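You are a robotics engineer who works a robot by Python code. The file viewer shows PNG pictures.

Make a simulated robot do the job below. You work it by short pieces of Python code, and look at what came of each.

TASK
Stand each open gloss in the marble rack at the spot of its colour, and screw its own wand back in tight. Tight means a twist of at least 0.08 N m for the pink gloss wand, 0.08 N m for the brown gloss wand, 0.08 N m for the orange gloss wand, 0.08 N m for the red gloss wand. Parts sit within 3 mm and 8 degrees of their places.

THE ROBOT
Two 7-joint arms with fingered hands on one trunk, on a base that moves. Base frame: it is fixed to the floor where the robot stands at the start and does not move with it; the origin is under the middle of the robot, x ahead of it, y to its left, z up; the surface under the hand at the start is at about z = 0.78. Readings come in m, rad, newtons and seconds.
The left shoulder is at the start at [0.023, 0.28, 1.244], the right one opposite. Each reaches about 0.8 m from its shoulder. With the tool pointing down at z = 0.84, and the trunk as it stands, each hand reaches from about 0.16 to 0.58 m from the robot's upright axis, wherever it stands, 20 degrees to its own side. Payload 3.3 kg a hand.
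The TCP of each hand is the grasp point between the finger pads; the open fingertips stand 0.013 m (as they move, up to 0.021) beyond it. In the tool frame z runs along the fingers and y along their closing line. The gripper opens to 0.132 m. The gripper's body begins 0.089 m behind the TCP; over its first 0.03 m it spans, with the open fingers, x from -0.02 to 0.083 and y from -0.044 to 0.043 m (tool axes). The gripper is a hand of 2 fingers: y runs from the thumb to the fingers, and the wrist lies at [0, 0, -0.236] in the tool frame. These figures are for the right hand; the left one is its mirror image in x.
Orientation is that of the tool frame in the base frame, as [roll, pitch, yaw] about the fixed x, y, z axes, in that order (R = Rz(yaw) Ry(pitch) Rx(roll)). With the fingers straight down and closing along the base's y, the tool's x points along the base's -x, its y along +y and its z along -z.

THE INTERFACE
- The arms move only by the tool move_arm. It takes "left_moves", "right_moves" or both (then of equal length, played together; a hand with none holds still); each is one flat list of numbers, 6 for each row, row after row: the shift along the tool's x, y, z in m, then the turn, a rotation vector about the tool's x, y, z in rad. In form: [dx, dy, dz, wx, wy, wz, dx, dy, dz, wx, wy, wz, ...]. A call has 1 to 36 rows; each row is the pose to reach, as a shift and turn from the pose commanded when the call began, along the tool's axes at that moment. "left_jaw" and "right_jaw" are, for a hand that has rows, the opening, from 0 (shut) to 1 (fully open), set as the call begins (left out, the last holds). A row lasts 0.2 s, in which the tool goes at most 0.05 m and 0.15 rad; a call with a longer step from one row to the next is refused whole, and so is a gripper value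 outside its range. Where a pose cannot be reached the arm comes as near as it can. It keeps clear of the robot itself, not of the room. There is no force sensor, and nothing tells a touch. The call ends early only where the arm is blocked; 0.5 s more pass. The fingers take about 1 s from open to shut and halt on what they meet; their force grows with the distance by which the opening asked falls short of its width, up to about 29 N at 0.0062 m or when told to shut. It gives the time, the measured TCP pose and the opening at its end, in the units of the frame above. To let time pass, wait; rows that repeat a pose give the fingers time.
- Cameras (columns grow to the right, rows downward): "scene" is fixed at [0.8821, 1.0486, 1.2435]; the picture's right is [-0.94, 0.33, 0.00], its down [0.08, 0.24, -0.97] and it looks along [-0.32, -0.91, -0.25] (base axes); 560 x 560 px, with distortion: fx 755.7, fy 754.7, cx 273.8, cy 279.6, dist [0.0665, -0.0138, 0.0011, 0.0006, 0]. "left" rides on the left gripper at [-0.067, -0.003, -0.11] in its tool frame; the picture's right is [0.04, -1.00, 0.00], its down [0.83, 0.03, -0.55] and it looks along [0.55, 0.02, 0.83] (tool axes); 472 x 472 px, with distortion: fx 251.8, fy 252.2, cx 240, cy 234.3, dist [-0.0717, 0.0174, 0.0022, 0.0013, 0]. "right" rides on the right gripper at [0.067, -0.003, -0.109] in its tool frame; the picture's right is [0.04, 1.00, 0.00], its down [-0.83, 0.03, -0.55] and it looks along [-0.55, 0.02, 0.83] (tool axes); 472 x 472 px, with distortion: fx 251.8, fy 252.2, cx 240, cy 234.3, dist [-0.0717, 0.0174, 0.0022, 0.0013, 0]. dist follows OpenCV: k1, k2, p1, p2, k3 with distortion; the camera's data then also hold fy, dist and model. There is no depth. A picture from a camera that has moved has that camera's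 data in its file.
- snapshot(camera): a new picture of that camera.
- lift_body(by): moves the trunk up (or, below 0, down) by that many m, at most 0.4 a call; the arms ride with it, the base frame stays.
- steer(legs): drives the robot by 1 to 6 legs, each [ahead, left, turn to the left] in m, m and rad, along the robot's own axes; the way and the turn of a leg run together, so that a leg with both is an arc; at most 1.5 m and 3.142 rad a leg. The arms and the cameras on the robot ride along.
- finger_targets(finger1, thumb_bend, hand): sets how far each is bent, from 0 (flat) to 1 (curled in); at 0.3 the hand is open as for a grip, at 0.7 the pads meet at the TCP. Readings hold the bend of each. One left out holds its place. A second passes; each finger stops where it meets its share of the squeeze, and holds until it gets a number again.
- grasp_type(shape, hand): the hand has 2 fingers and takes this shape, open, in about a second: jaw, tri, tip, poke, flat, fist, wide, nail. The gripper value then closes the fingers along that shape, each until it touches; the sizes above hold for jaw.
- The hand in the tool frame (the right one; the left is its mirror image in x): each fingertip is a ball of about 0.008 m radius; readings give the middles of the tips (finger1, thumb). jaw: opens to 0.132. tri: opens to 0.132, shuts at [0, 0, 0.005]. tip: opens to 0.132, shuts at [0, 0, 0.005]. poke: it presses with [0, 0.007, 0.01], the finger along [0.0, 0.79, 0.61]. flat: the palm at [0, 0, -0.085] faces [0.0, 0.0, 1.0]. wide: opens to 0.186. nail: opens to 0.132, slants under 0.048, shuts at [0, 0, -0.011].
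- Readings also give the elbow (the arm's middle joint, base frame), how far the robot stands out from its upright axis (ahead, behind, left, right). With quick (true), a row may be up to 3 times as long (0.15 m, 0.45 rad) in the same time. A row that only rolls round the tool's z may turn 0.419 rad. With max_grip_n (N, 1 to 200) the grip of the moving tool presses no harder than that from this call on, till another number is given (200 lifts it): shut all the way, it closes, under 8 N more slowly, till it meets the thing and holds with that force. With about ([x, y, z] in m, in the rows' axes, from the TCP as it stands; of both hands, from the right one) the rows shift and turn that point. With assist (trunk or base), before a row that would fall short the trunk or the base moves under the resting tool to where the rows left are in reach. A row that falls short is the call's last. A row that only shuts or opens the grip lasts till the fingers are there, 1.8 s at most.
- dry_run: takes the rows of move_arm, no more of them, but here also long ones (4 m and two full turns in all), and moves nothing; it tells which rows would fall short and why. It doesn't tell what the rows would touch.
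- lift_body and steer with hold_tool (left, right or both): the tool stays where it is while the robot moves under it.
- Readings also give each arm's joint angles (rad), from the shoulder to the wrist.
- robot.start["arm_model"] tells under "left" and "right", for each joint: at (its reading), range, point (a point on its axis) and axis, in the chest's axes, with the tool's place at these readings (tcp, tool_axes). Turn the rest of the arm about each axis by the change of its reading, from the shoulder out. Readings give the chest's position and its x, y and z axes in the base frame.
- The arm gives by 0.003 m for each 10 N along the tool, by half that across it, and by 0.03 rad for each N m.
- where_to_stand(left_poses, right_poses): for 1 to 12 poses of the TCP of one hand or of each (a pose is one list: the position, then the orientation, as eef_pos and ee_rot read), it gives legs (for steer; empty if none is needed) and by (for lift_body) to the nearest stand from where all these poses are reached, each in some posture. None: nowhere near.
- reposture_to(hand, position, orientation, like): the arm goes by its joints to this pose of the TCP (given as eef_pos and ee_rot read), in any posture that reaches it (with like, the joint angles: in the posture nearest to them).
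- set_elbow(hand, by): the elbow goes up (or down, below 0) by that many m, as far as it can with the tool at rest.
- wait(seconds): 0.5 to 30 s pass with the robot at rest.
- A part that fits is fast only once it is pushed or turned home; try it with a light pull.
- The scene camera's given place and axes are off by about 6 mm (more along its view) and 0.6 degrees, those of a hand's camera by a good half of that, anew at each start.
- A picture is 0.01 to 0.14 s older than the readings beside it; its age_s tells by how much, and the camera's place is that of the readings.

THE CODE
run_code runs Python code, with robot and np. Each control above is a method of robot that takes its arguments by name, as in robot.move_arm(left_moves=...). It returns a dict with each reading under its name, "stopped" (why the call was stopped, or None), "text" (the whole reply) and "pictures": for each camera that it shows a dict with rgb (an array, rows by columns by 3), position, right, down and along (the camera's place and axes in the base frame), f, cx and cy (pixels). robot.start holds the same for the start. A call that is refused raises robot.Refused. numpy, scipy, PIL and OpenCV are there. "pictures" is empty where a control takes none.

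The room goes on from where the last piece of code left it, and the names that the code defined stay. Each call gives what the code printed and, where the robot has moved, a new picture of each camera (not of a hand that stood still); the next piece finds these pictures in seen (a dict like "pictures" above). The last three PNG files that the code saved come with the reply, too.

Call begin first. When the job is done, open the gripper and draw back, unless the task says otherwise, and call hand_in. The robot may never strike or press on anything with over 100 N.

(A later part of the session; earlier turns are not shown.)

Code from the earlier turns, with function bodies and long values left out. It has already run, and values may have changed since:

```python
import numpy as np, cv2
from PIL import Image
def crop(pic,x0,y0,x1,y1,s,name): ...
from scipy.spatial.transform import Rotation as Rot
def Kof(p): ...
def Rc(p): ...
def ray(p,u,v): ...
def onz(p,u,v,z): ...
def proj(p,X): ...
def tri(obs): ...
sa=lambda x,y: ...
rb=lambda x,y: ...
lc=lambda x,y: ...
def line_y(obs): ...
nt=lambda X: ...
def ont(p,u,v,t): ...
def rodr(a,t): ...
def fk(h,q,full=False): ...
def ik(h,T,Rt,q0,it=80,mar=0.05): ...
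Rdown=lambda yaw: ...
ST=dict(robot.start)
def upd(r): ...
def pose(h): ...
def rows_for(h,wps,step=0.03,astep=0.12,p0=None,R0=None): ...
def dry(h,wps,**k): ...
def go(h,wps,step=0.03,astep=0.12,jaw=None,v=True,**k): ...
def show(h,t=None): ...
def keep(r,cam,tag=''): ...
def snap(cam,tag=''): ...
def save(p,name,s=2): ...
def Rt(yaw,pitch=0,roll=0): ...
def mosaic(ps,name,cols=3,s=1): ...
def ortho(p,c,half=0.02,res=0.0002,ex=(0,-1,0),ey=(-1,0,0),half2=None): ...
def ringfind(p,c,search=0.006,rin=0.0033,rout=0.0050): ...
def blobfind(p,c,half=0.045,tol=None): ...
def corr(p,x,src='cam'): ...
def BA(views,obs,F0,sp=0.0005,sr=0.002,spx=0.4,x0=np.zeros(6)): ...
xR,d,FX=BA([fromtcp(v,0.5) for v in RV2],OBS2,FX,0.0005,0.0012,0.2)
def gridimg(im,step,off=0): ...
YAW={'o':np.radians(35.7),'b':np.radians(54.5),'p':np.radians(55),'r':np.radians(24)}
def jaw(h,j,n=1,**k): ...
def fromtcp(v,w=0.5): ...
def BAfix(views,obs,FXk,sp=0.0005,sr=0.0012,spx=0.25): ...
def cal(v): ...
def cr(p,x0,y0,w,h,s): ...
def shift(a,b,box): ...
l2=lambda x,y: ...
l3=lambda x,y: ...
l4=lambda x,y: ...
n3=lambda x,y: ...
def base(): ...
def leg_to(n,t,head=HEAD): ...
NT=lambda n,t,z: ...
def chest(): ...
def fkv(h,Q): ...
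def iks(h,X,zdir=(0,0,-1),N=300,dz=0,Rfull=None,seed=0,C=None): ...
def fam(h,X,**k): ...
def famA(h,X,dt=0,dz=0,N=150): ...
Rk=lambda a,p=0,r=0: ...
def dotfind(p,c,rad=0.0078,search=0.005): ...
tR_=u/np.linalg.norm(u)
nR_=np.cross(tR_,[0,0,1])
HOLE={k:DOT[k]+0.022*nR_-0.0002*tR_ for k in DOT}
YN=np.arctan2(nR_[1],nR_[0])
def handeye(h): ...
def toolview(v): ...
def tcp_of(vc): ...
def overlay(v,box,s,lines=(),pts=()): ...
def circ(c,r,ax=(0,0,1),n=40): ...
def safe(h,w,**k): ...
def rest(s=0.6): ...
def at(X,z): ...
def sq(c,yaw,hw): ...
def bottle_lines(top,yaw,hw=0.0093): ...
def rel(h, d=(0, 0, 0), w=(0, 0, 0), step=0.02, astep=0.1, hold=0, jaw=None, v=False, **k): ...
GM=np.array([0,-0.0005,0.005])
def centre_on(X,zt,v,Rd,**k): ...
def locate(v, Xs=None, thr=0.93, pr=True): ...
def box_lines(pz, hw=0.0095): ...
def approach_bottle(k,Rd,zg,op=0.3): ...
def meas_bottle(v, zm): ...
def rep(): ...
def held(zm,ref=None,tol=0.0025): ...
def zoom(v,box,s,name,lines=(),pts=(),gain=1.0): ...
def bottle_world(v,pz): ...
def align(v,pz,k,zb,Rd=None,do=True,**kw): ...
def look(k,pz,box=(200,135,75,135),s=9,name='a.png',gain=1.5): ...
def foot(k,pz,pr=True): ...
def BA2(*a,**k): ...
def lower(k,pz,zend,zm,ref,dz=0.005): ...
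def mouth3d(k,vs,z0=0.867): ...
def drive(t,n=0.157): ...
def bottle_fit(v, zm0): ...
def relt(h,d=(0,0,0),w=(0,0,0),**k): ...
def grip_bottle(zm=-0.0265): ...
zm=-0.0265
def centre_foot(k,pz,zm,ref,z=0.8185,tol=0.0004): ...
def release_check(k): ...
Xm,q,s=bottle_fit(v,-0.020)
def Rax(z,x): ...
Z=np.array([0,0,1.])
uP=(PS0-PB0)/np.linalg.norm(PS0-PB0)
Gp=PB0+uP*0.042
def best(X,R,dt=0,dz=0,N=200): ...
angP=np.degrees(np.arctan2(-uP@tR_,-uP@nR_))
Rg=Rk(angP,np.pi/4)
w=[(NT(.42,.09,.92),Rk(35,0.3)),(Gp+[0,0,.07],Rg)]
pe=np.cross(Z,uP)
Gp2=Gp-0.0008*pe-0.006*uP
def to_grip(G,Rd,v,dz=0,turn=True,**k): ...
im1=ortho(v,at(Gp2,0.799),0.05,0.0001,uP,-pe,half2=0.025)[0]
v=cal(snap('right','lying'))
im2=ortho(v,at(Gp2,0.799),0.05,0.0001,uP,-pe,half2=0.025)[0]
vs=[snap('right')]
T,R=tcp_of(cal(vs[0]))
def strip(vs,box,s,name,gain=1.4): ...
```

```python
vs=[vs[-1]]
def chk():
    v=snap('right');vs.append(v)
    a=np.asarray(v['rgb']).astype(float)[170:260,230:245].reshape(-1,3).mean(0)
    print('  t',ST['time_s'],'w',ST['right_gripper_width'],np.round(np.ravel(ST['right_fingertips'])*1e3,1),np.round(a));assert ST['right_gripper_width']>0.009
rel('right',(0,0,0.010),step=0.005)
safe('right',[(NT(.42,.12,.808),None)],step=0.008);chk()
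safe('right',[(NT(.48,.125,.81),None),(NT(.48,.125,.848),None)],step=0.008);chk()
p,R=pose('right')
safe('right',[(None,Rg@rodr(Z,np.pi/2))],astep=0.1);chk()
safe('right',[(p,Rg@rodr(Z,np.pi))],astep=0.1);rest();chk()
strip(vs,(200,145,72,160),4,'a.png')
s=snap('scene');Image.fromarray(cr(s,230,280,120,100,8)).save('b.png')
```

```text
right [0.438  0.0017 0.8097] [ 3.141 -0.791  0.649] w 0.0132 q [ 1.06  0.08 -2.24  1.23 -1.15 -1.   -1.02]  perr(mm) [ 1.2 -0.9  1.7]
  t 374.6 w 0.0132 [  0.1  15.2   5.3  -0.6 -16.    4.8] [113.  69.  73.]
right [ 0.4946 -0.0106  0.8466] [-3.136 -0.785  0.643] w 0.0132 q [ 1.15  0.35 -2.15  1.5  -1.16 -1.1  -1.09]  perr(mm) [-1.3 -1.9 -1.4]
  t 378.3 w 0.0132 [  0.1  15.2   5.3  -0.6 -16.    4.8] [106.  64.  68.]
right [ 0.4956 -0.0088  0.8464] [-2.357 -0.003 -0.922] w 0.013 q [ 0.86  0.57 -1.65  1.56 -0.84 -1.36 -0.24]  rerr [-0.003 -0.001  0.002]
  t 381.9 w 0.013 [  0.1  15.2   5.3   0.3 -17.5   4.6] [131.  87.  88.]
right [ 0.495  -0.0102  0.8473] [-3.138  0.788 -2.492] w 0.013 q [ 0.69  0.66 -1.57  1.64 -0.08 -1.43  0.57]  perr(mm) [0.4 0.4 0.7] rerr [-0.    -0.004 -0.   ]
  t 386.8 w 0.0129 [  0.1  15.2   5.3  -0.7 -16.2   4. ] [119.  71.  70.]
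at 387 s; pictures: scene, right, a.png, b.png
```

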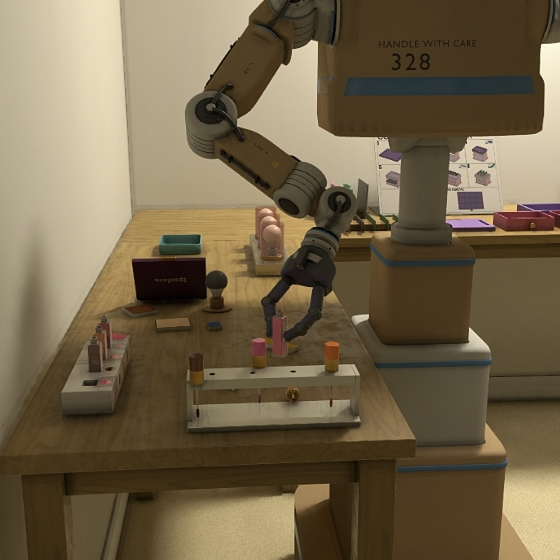

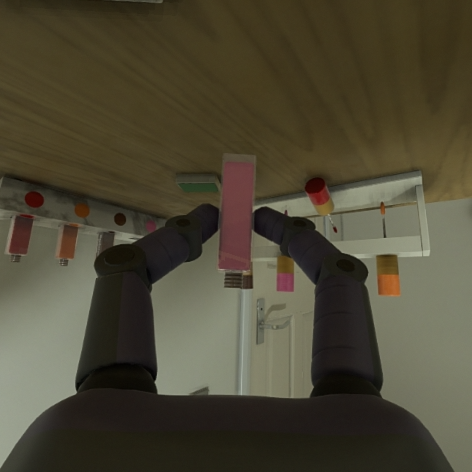

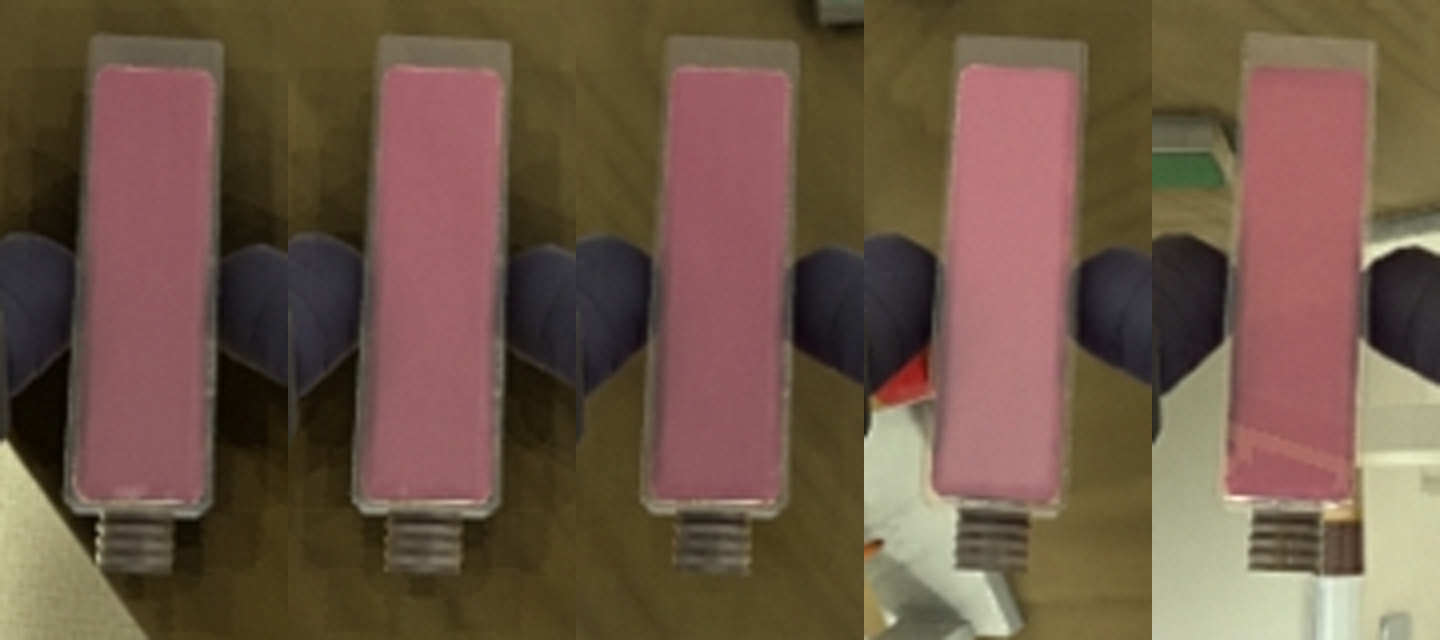

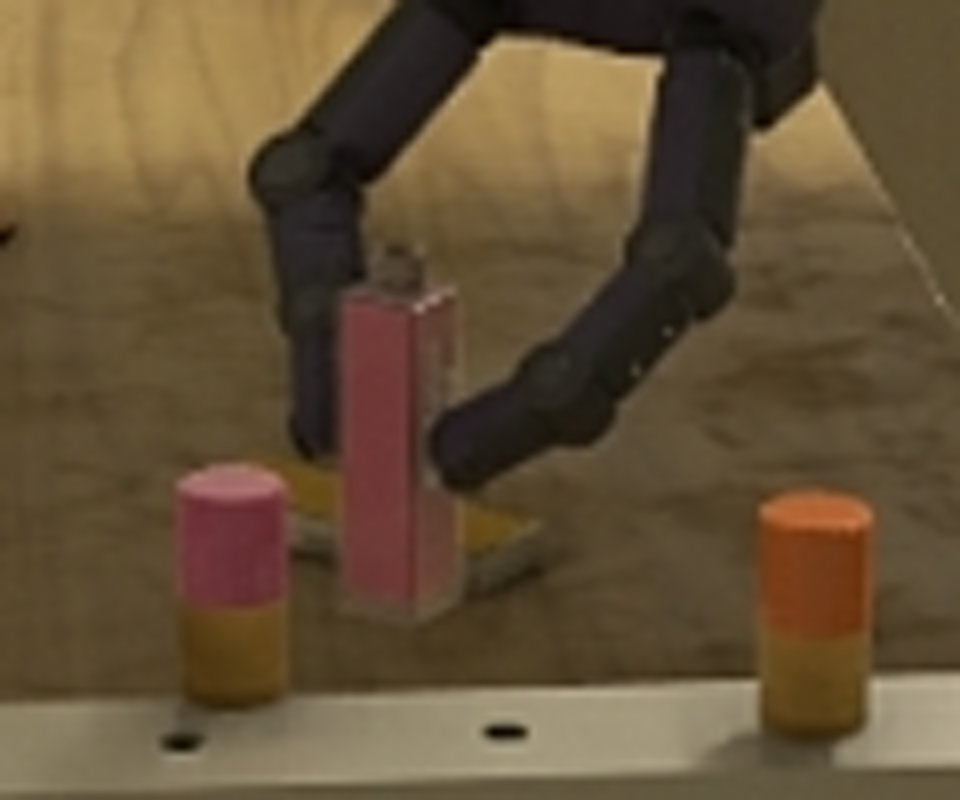

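```python
v=cal(snap('right'));T,R=tcp_of(v)
# foot's near edge in the picture, on the bottle's near face
nrm=-(R[:,2]*[1,1,0]);nrm/=np.linalg.norm(nrm);G=T+R@GM
def onplane(v,u,vv,P0,nrm): o,d=ray(v,u,vv);return o+d*((P0-o)@nrm)/(d@nrm)
f=onplane(v,239.3,153.9,G+0.0095*nrm,nrm);print(T,f)
rel('right',(0,0,0.783-f[2]),step=0.005);rest();vs=[snap('right')]
for i in range(5):
    v=cal(vs[-1]);T,R=tcp_of(v);G=T+R@GM;f=onplane(v,239.3,153.9,G+0.0095*nrm,nrm);print('foot z',f[2])
    if f[2]<0.7803: break
    rel('right',(0,0,-min(0.0015,f[2]-0.7795)));rest(0.5);vs.append(snap('right'))
strip(vs,(200,125,72,180),4,'a.png')
```

```text
[ 0.4948 -0.0094  0.8478] [ 0.49   -0.013   0.8091]
foot z 0.7827658584854009
foot z 0.7820029078401385
foot z 0.781482646410087
foot z 0.7800888774130765
at 392 s; pictures: scene, right, a.png
```

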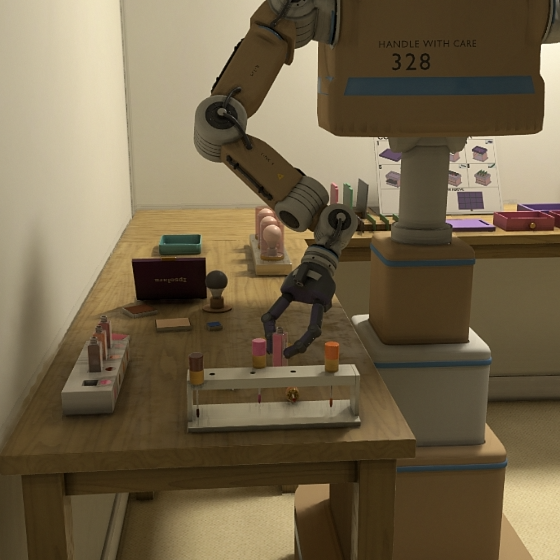

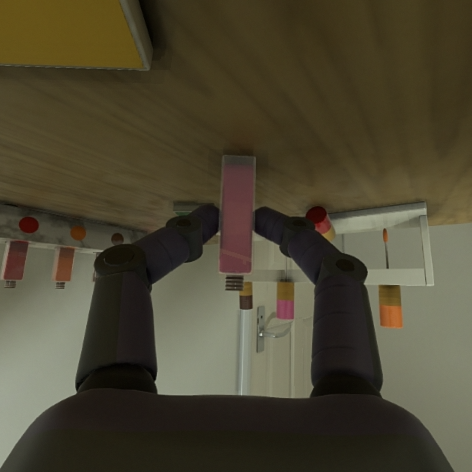

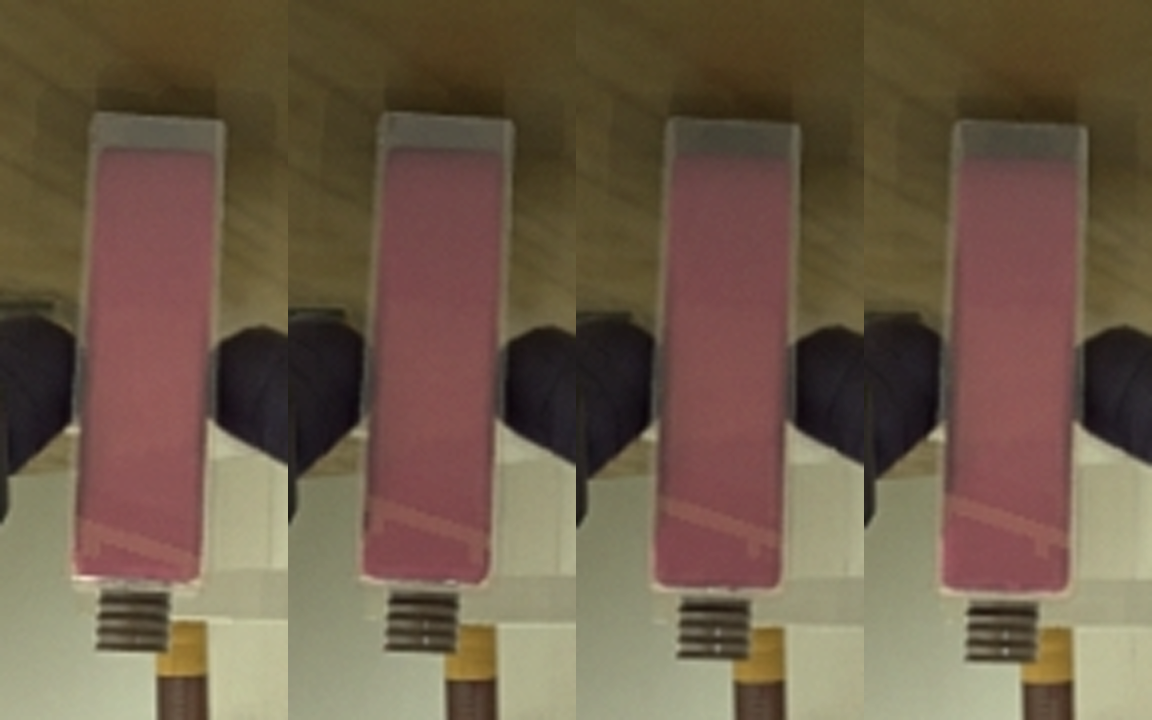

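```python
rel('right',(0,0,0.0007));rest(0.5)
jaw('right',0.21);rest(1);vs=[snap('right')]
jaw('right',0.36);rest(0.5);vs.append(snap('right'))
T,R=tcp_of(cal(vs[-1]));Gs=T+R@GM
relt('right',(0,0,-0.075),step=0.012);rest();vs.append(snap('right'))
strip(vs,(180,60,120,250),3.5,'a.png');print(Gs,nt(Gs))
```

```text
[ 0.4986 -0.0077  0.8141] [0.4823 0.1267 0.8141]
at 400 s; pictures: scene, right, a.png
```

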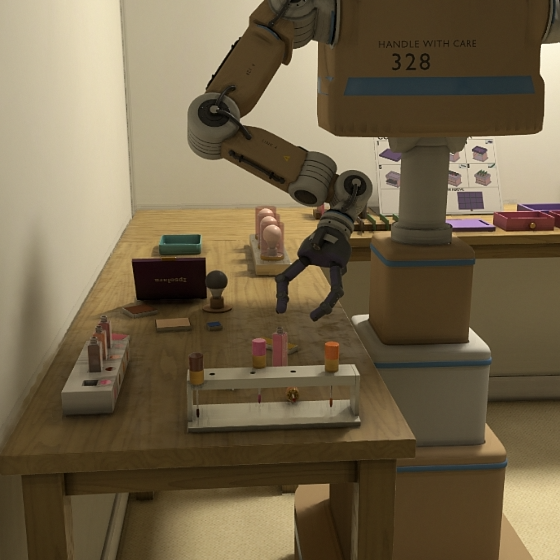

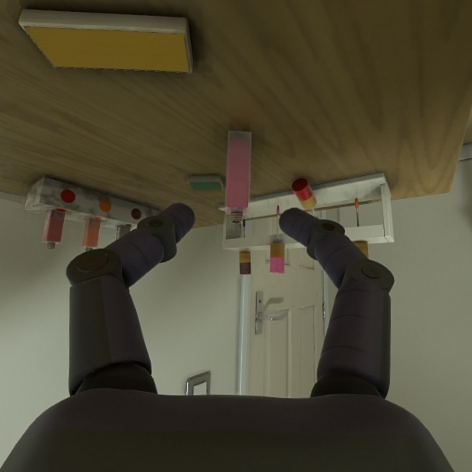

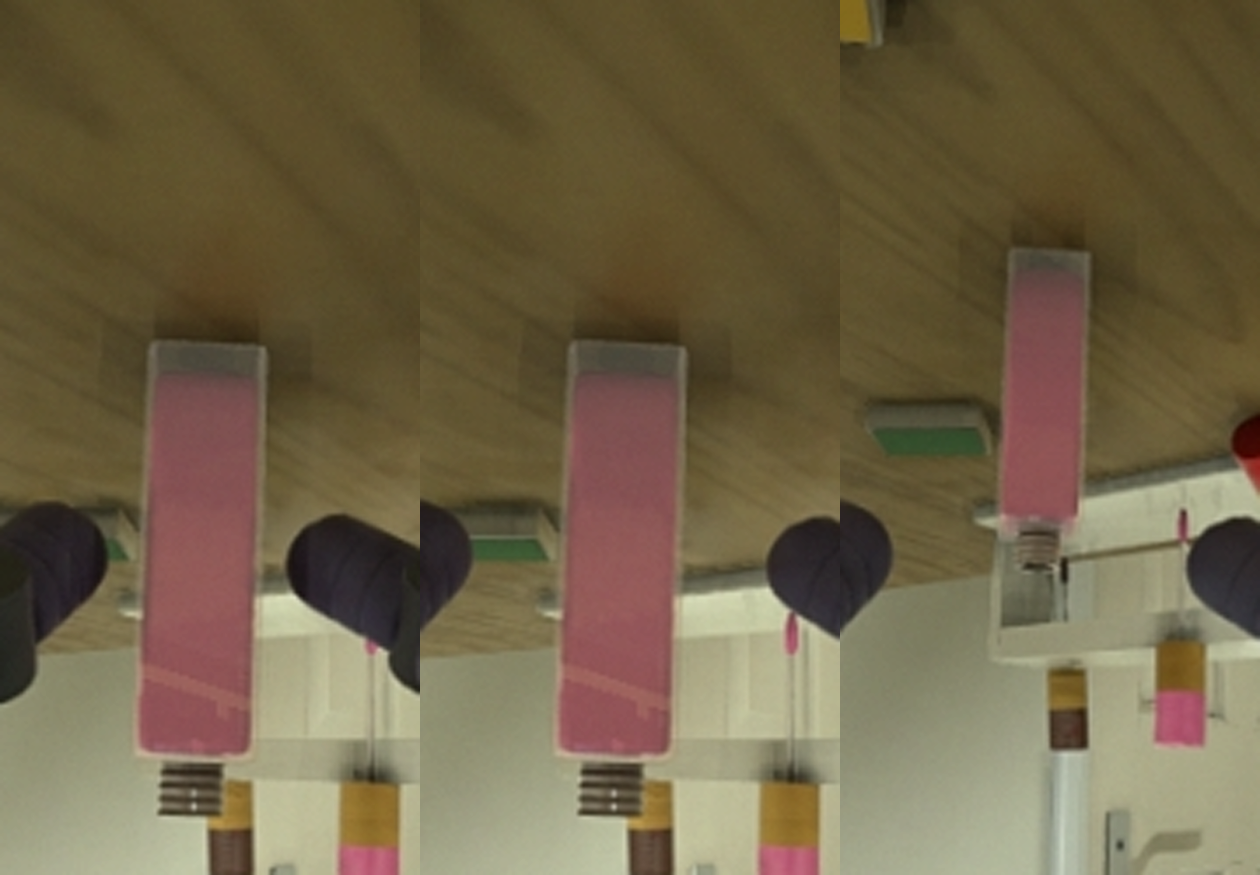

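```python
p,R=pose('right')
Rp=Rk(angP-90)
safe('right',[(p+[0,0,.06],None),(NT(.48,.04,.95),Rk(angP-170,-0.2)),(NT(.50,.0,.95),Rk(-90)),(NT(.52,.0,.95),Rp)],jaw=0.28)
drive(-0.088)
FX['p']=at(Gs,0.855);YAW['p']=YN+np.radians(angP)
X=approach_bottle('p',Rp,0.835,0.28)
v=snap('right','pre');Xm,q,s=bottle_fit(v,-0.020);print(Xm,q,s)
zoom(toolview(v),(195,150,85,130),8,'a.png',box_lines(np.r_[Xm,0,0,0],0.0094),gain=1.8)
```

```text
Traceback (most recent call last):
  File "code62", line 4, in <module>
    safe('right',[(p+[0,0,.06],None),(NT(.48,.04,.95),Rk(angP-170,-0.2)),(NT(.50,.0,.95),Rk(-90)),(NT(.52,.0,.95),Rp)],jaw=0.28)
    ~~~~^^^^^^^^^^^^^^^^^^^^^^^^^^^^^^^^^^^^^^^^^^^^^^^^^^^^^^^^^^^^^^^^^^^^^^^^^^^^^^^^^^^^^^^^^^^^^^^^^^^^^^^^^^^^^^^^^^^^^^^^
  File "code30", line 4, in safe
    if 'every row' not in t: raise RuntimeError(t)
                             ^^^^^^^^^^^^^^^^^^^^^
RuntimeError: right hand would fall short: row 4, 5, 6, 7, 8 (row 4: joint 6 at its end (1 is at the shoulder); short by 0.014 m and 0.157 rad; another posture of the arm reaches the last pose; with assist the robot looks for a place from which the rows are in reach)
at 400 s; pictures: scene
```

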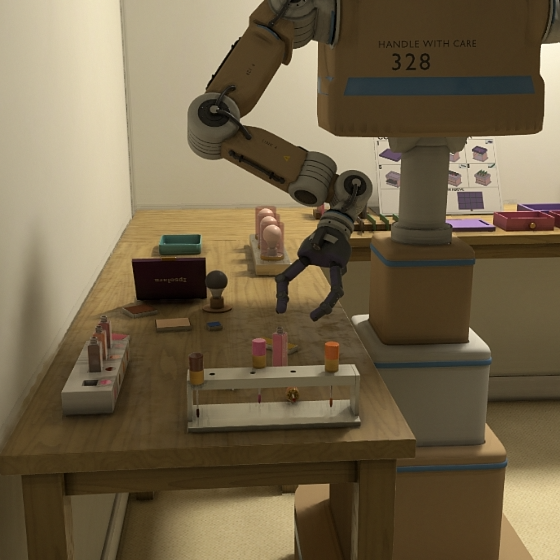

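```python
p,R=pose('right');print(dry('right',[(p+[0,0,.10],None)]))
safe('right',[(p+[0,0,.10],None)],jaw=0.28)
def iklike(X,R,like,h='right'):
    C0_,CA=chest();q,e=ik(h,CA.T@(np.array(X)-C0_),CA.T@R,like);return q,e
def jpath(q1,h='right'):
    q0=np.array(ST[h+'_joint angles']);C0_,CA=chest()
    for s in np.linspace(0,1,7):
        t,r=fk(h,q0+(q1-q0)*s);print('  ',np.round(nt(C0_+CA@t),3),np.round((CA@r)[:,2],2))
Xg=NT(.50,.04,.98)
q1,e=iklike(Xg,Rp,[1.55,0.8,-2.0,1.9,-1.15,-0.2,0]);print(q1,e);jpath(q1)
```

```text
every row is in reach
right fingertips at the last pose, as now bent (base frame): [[0.436, -0.014, 0.966], [0.474, -0.066, 0.966]]
right [ 0.4534 -0.0432  0.9685] [ 3.141  0.787 -2.493] w 0.0362 q [ 0.61  0.73 -1.34  2.16  0.02 -1.88  0.28]  perr(mm) [ 1.4 -0.7 -1.1]
[ 1.6594  0.9251 -1.9674  1.9372 -1.2462 -0.0672  0.0798] 6.211609390627462e-05
   [0.448 0.077 0.972] [ 0.56  0.43 -0.71]
   [0.404 0.132 0.987] [ 0.4   0.65 -0.65]
   [0.371 0.155 0.987] [ 0.2   0.73 -0.65]
   [0.364 0.151 0.975] [ 0.04  0.67 -0.74]
   [0.39  0.128 0.961] [-0.02  0.51 -0.86]
   [0.441 0.09  0.959] [-0.02  0.27 -0.96]
   [0.5  0.04 0.98] [-0.  0. -1.]
at 401 s; pictures: scene, right
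```

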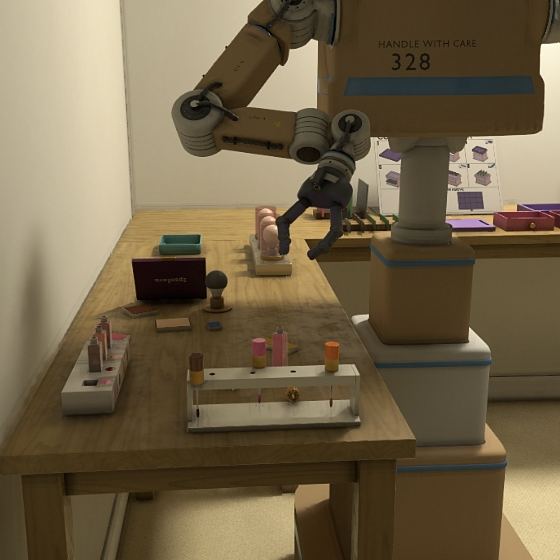

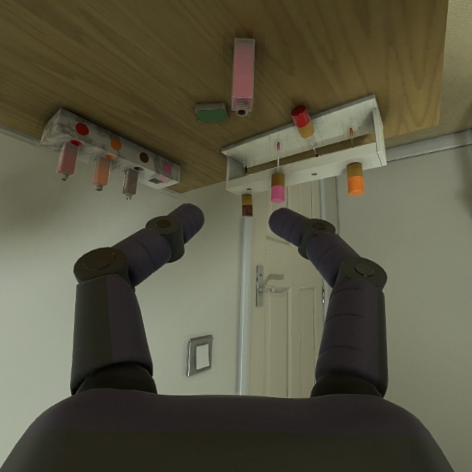

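```python
def repost(X,R,q,h='right'):
    r=upd(robot.reposture_to(hand=h,position=[float(a) for a in X],orientation=[float(a) for a in Rot.from_matrix(R).as_euler('xyz')],like=[float(a) for a in q]));show(h,(X,R))
repost(Xg,Rp,q1)
safe('right',[(NT(.50,.0,.93),Rp)])
drive(-0.088)
FX['p']=at(Gs,0.855);YAW['p']=YN+np.radians(angP)
X=approach_bottle('p',Rp,0.835,0.28)
v=snap('right','pre');Xm,q,s=bottle_fit(v,-0.020);print(Xm,q,s)
zoom(toolview(v),(195,150,85,130),8,'a.png',box_lines(np.r_[Xm,0,0,0],0.0094),gain=1.8)
```

```text
right [ 0.4935 -0.0963  0.9781] [ 3.137  0.002 -0.922] w 0.0364 q [ 1.62  0.95 -1.92  1.95 -1.27 -0.08  0.07]  perr(mm) [ 1.2 -0.4 -1.9] rerr [-0.001  0.005  0.002]
right [ 0.4812 -0.1339  0.931 ] [-3.14  -0.008 -0.921] w 0.0364 q [ 1.5   0.98 -1.96  2.03 -1.18 -0.24  0.1 ]  perr(mm) [-0.4  0.6  1. ] rerr [-0.005 -0.006  0.003]
base [ 0.155 -0.089  0.   ] [ 0.1254 -0.1274  1.302 ]
right [ 0.4995 -0.01    0.8991] [ 3.141  0.002 -0.927] w 0.0364 q [ 1.32  1.01 -2.02  2.27 -1.12 -0.52  0.26]  perr(mm) [ 0.9 -2.3 -0.9] rerr [ 0.001  0.002 -0.003]
[ 0.4979 -0.0069  0.855 ] 0.92471653
shift mm [ -1.5   1.5 -63.7] turn [ 0.     -0.0021  0.0036]
[ 0.      0.0007 -0.0176] 0.94283646 31.674368
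at 412 s; pictures: scene, right, left, a.png
```

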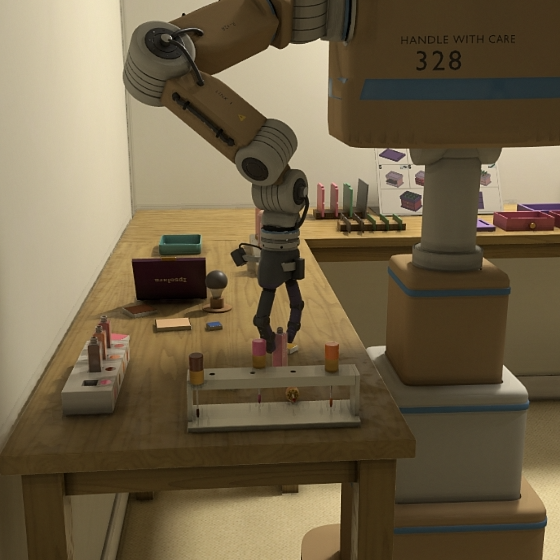

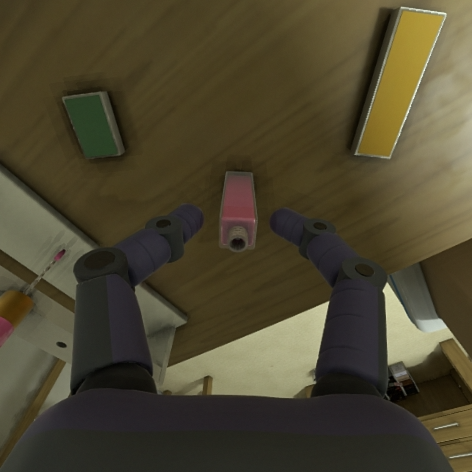

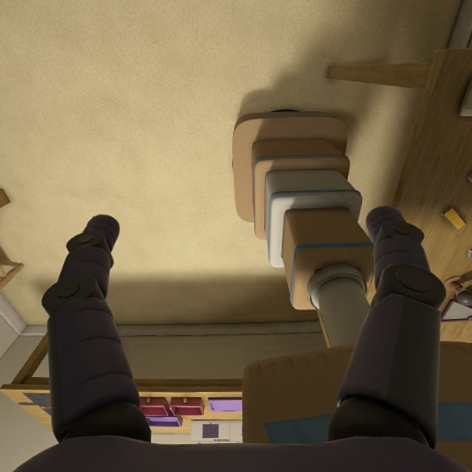

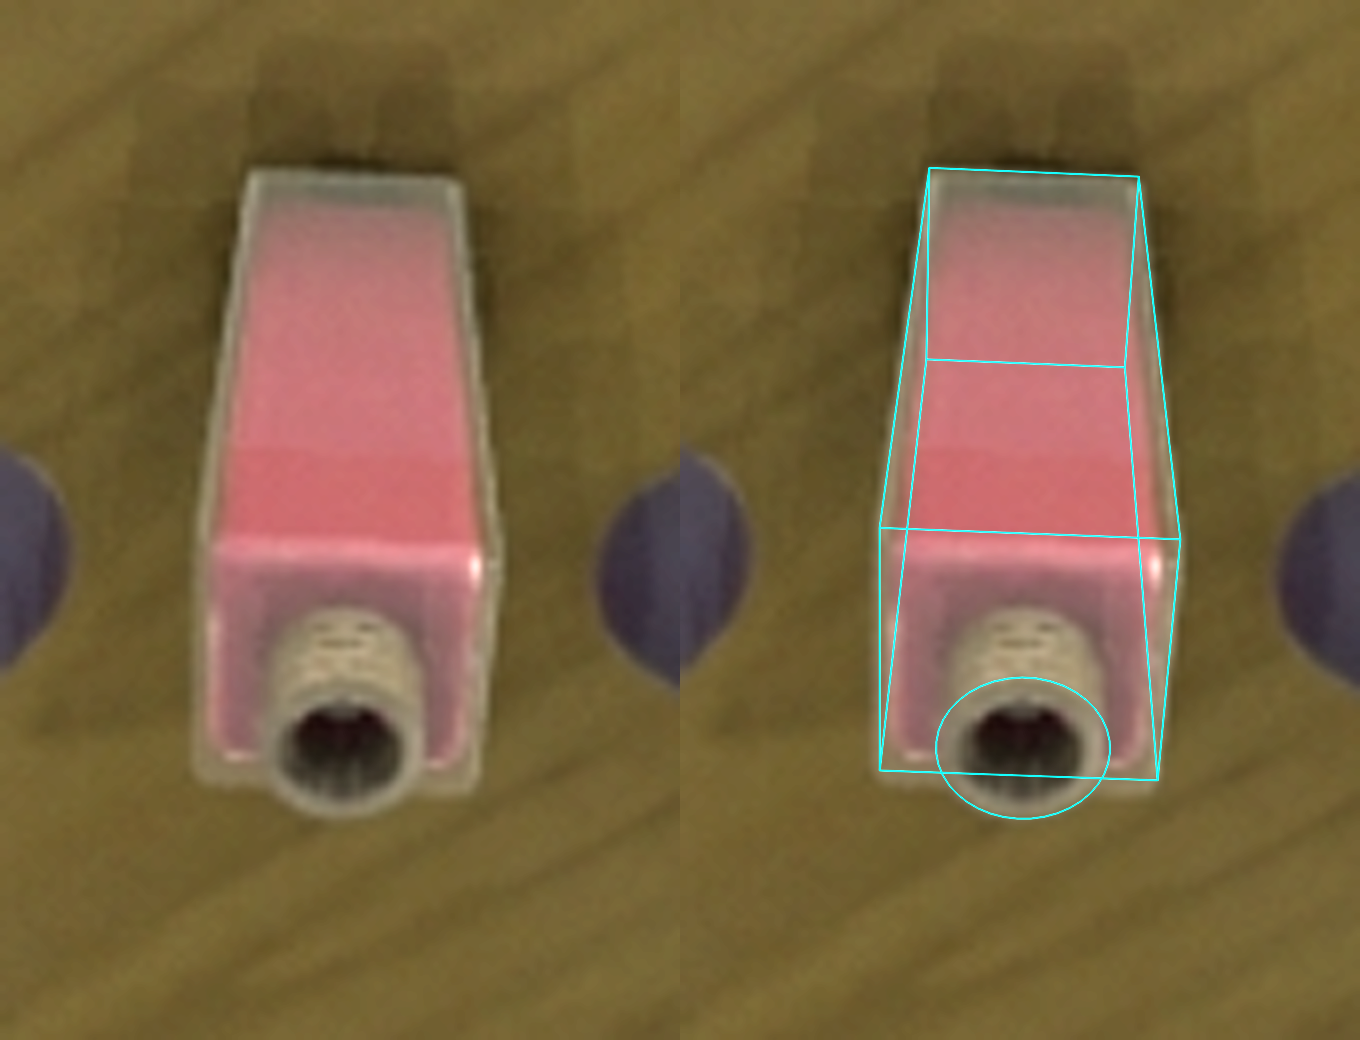

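```python
relt('right',(0.0005,0.001,0.008),(0,0,0.012),step=0.004);rest()
v,ref=grip_bottle()
rel('right',(0,0,0.018),step=0.006);held(zm,ref)
for w in [(NT(.54,.135,.852),Rk(-70)),(NT(.61,.15,.857),Rk(-90)),(NT(.68,.19,.877),Rk(-90)),(NT(.705,.235,.877),Rk(-90)),(at(HOLE['p'],.875),Rk(-90))]:
    safe('right',[w],step=0.008,astep=0.06);held(zm,ref)
rest();v,ref=held(zm)
pz=np.array([ref[0]-0.0006,ref[1],-0.0258,(ref[1]+0.0010)/0.075,-0.008,0])
v=look('p',pz);align(v,pz,'p',0.82,do=False)
```

```text
off [-0.6 -1.6  0. ] 0.9471576
off [-0.8 -0.4  0. ] 0.9443963
  t 417.8 w 0.0177 tips [  0.3  15.    4.6   0.3 -16.6   4.3] mouth [ -0.4  -0.  -26.5] 0.94
  t 419.4 w 0.0177 tips [  0.3  15.    4.6   0.3 -16.6   4.3] mouth [ -0.4  -0.  -26.5] 0.94
  t 420.4 w 0.0177 tips [  0.3  15.    4.6   0.3 -16.6   4.3] mouth [ -0.4  -0.  -26.5] 0.94
right [ 0.5576 -0.0167  0.8533] [-3.14  -0.004 -1.492] w 0.0177 q [ 1.17  1.15 -1.99  2.03 -0.9  -0.48  0.4 ]  perr(mm) [ 1.2 -1.5  1.3] rerr [-0.004 -0.002 -0.005]
  t 422.6 w 0.0177 tips [  0.3  15.    4.6   0.3 -16.6   4.3] mouth [ -0.2  -0.2 -26.5] 0.95
right [ 0.6268 -0.0174  0.8569] [-3.138 -0.003 -1.834] w 0.0177 q [ 1.18  1.28 -1.93  1.87 -0.87 -0.31  0.49]  perr(mm) [-1.1  2.2 -0.1] rerr [-0.004 -0.003  0.002]
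  t 424.9 w 0.0177 tips [  0.3  15.    4.6   0.3 -16.6   4.3] mouth [ -0.2  -0.  -26.5] 0.94
right [ 0.7072 -0.0009  0.8762] [ 3.14   0.006 -1.842] w 0.0177 q [ 1.26  1.31 -1.91  1.59 -0.92 -0.09  0.26]  perr(mm) [ 1.2 -1.  -0.8] rerr [ 0.006 -0.    -0.006]
  t 427.6 w 0.0177 tips [  0.3  15.    4.6   0.3 -16.6   4.3] mouth [ -0.2   0.  -26.5] 0.94
right [0.7394 0.0372 0.8783] [ 3.137  0.001 -1.828] w 0.0155 q [ 1.28  1.18 -1.9   1.31 -0.96  0.04  0.15]  perr(mm) [-2.8  0.4  1.3] rerr [0.002 0.004 0.008]
  t 429.3 w 0.0155 tips [ -0.4  16.6   5.9   0.3 -15.1   4.2] mouth [  0.2   2.2 -26.5] 0.94
right [0.7979 0.0223 0.8746] [-3.139  0.002 -1.837] w 0.0165 q [ 1.25  1.12 -1.93  0.99 -0.94  0.21 -0.04]  perr(mm) [ 2.3 -1.5 -0.4] rerr [ 0.001 -0.003 -0.001]
  t 431.3 w 0.0165 tips [ -0.4  16.6   5.9   0.8 -15.5   4.2] mouth [  0.2   1.  -26.5] 0.94
  t 431.9 w 0.0165 tips [ -0.4  16.6   5.9   0.8 -15.5   4.2] mouth [  0.2   1.  -26.5] 0.94
spots ['o', 'b', 'p'] corr [ 0.6 -0.   0.3  0.2  0.2 -0.2]
foot off (n,t) mm [3.22 0.86] foot z 0.8249 tilt [ 0.002 -0.031 -0.003]
at 432 s; pictures: scene, right, b.png, a.png
```

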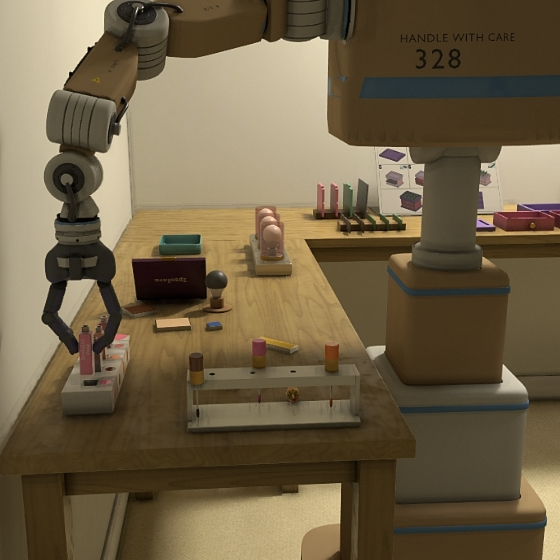

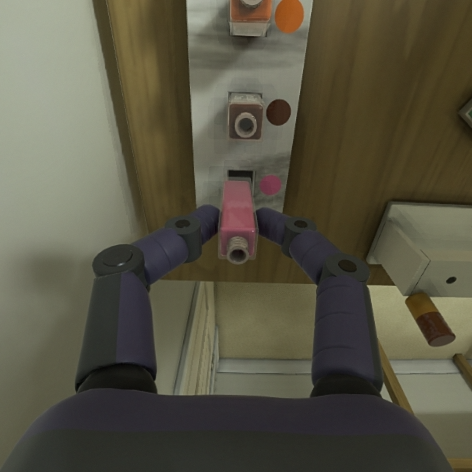

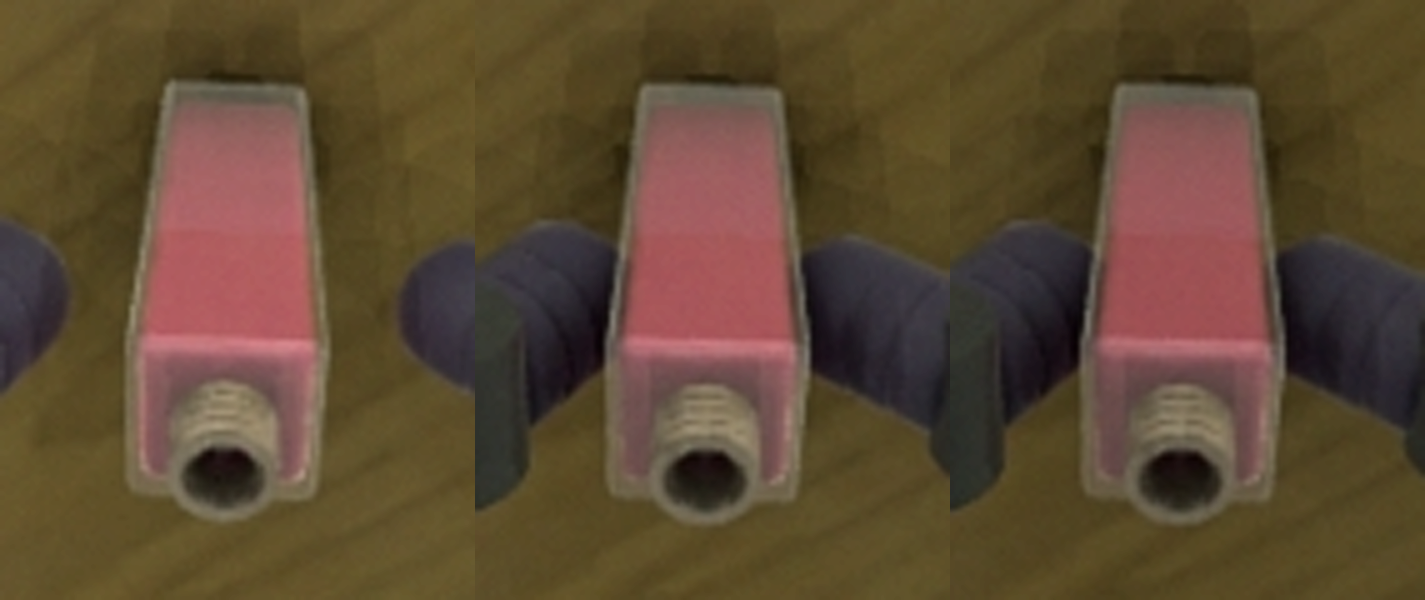

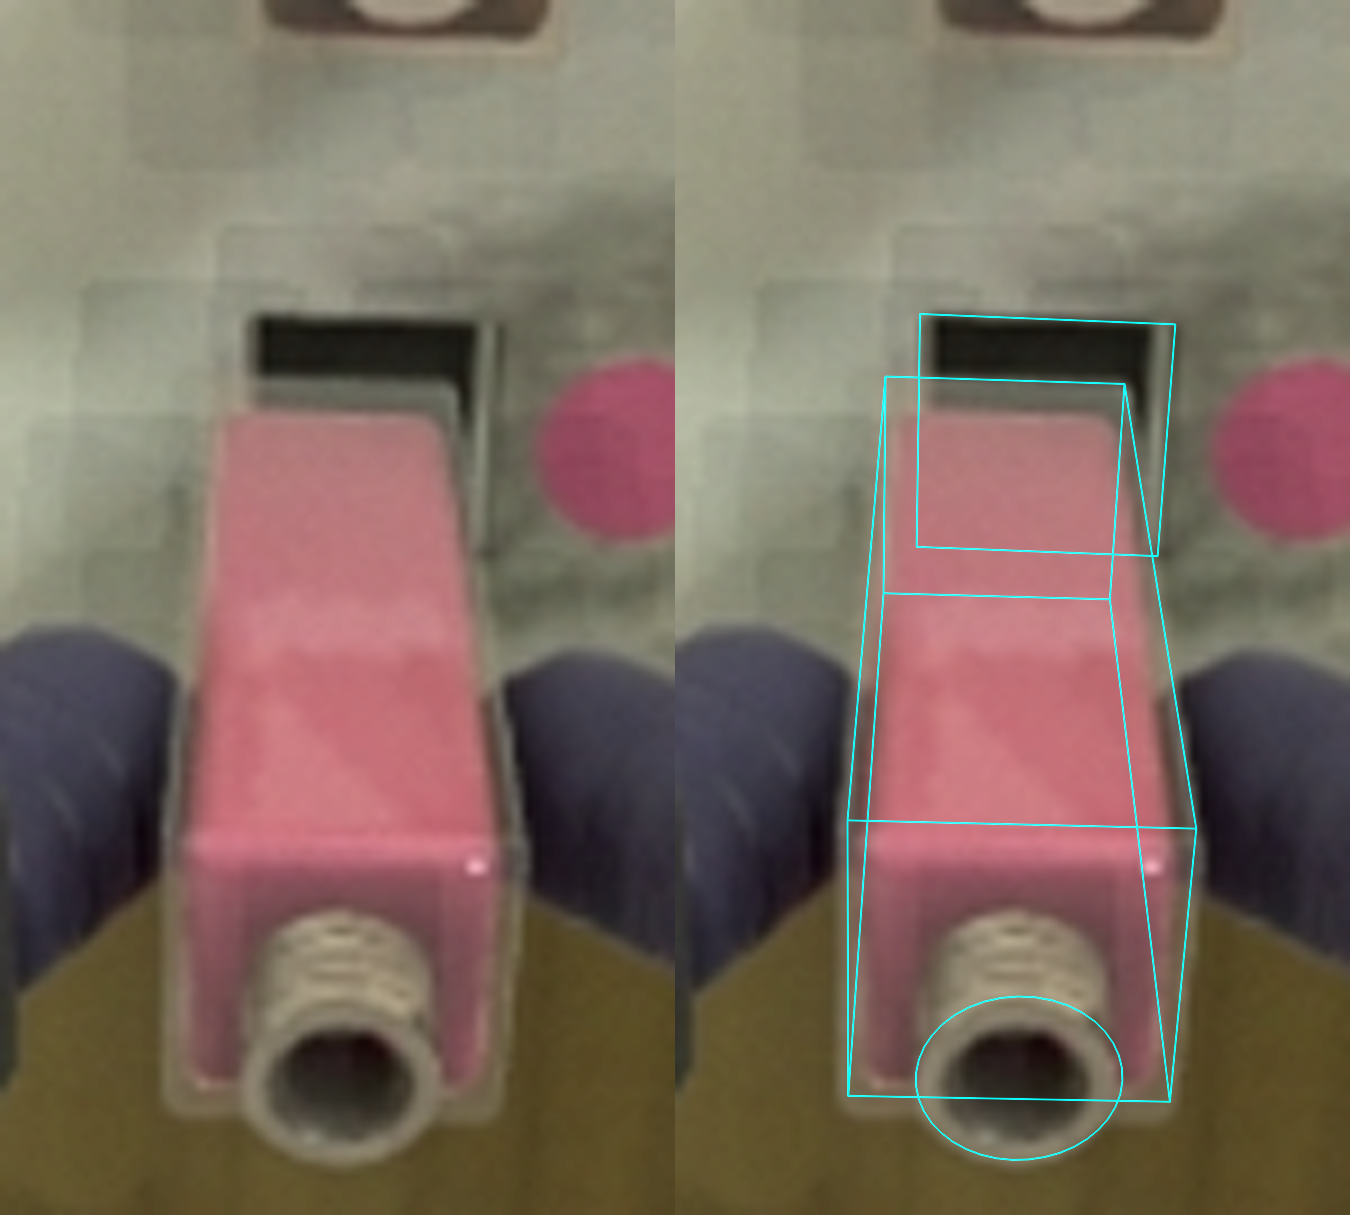

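```python
pz[3]=0.0215;pz[1]=0.0009
align(v,pz,'p',0.8195,step=0.004);rest()
centre_foot('p',pz,zm,ref)
v=look('p',pz,name='b.png')
rel('right',-0.0004*nR_-0.0004*tR_+[0,0,-0.005],step=0.0015);rest(0.5)
v,b,e=foot('p',pz);held(zm);v=look('p',pz)
```

```text
foot off (n,t) mm [2.93 0.86] foot z 0.8248 tilt [ 0.003 -0.026 -0.003]
  foot off (n,t) mm [0.04 0.12] z 0.8186 tilt [-0.004  0.002 -0.003] q [ 1.232  1.082 -1.939  0.913 -0.935  0.274 -0.056]
spots ['o', 'b', 'p'] corr [ 0.8 -0.  -0.5  0.2  0.4 -0.6]
  foot off (n,t) mm [ 0.19 -0.11] z 0.8153 tilt [-0.004  0.001 -0.003] q [ 1.22   1.073 -1.939  0.899 -0.925  0.281 -0.056]
  t 435.3 w 0.0165 tips [ -0.4  16.6   5.9   0.8 -15.5   4.2] mouth [  0.2   1.  -26.5] 0.93
spots ['o', 'b', 'p'] corr [ 0.4  0.2 -0.8  0.2  0.5 -0.7]
at 435 s; pictures: scene, right, b.png, a.png
```

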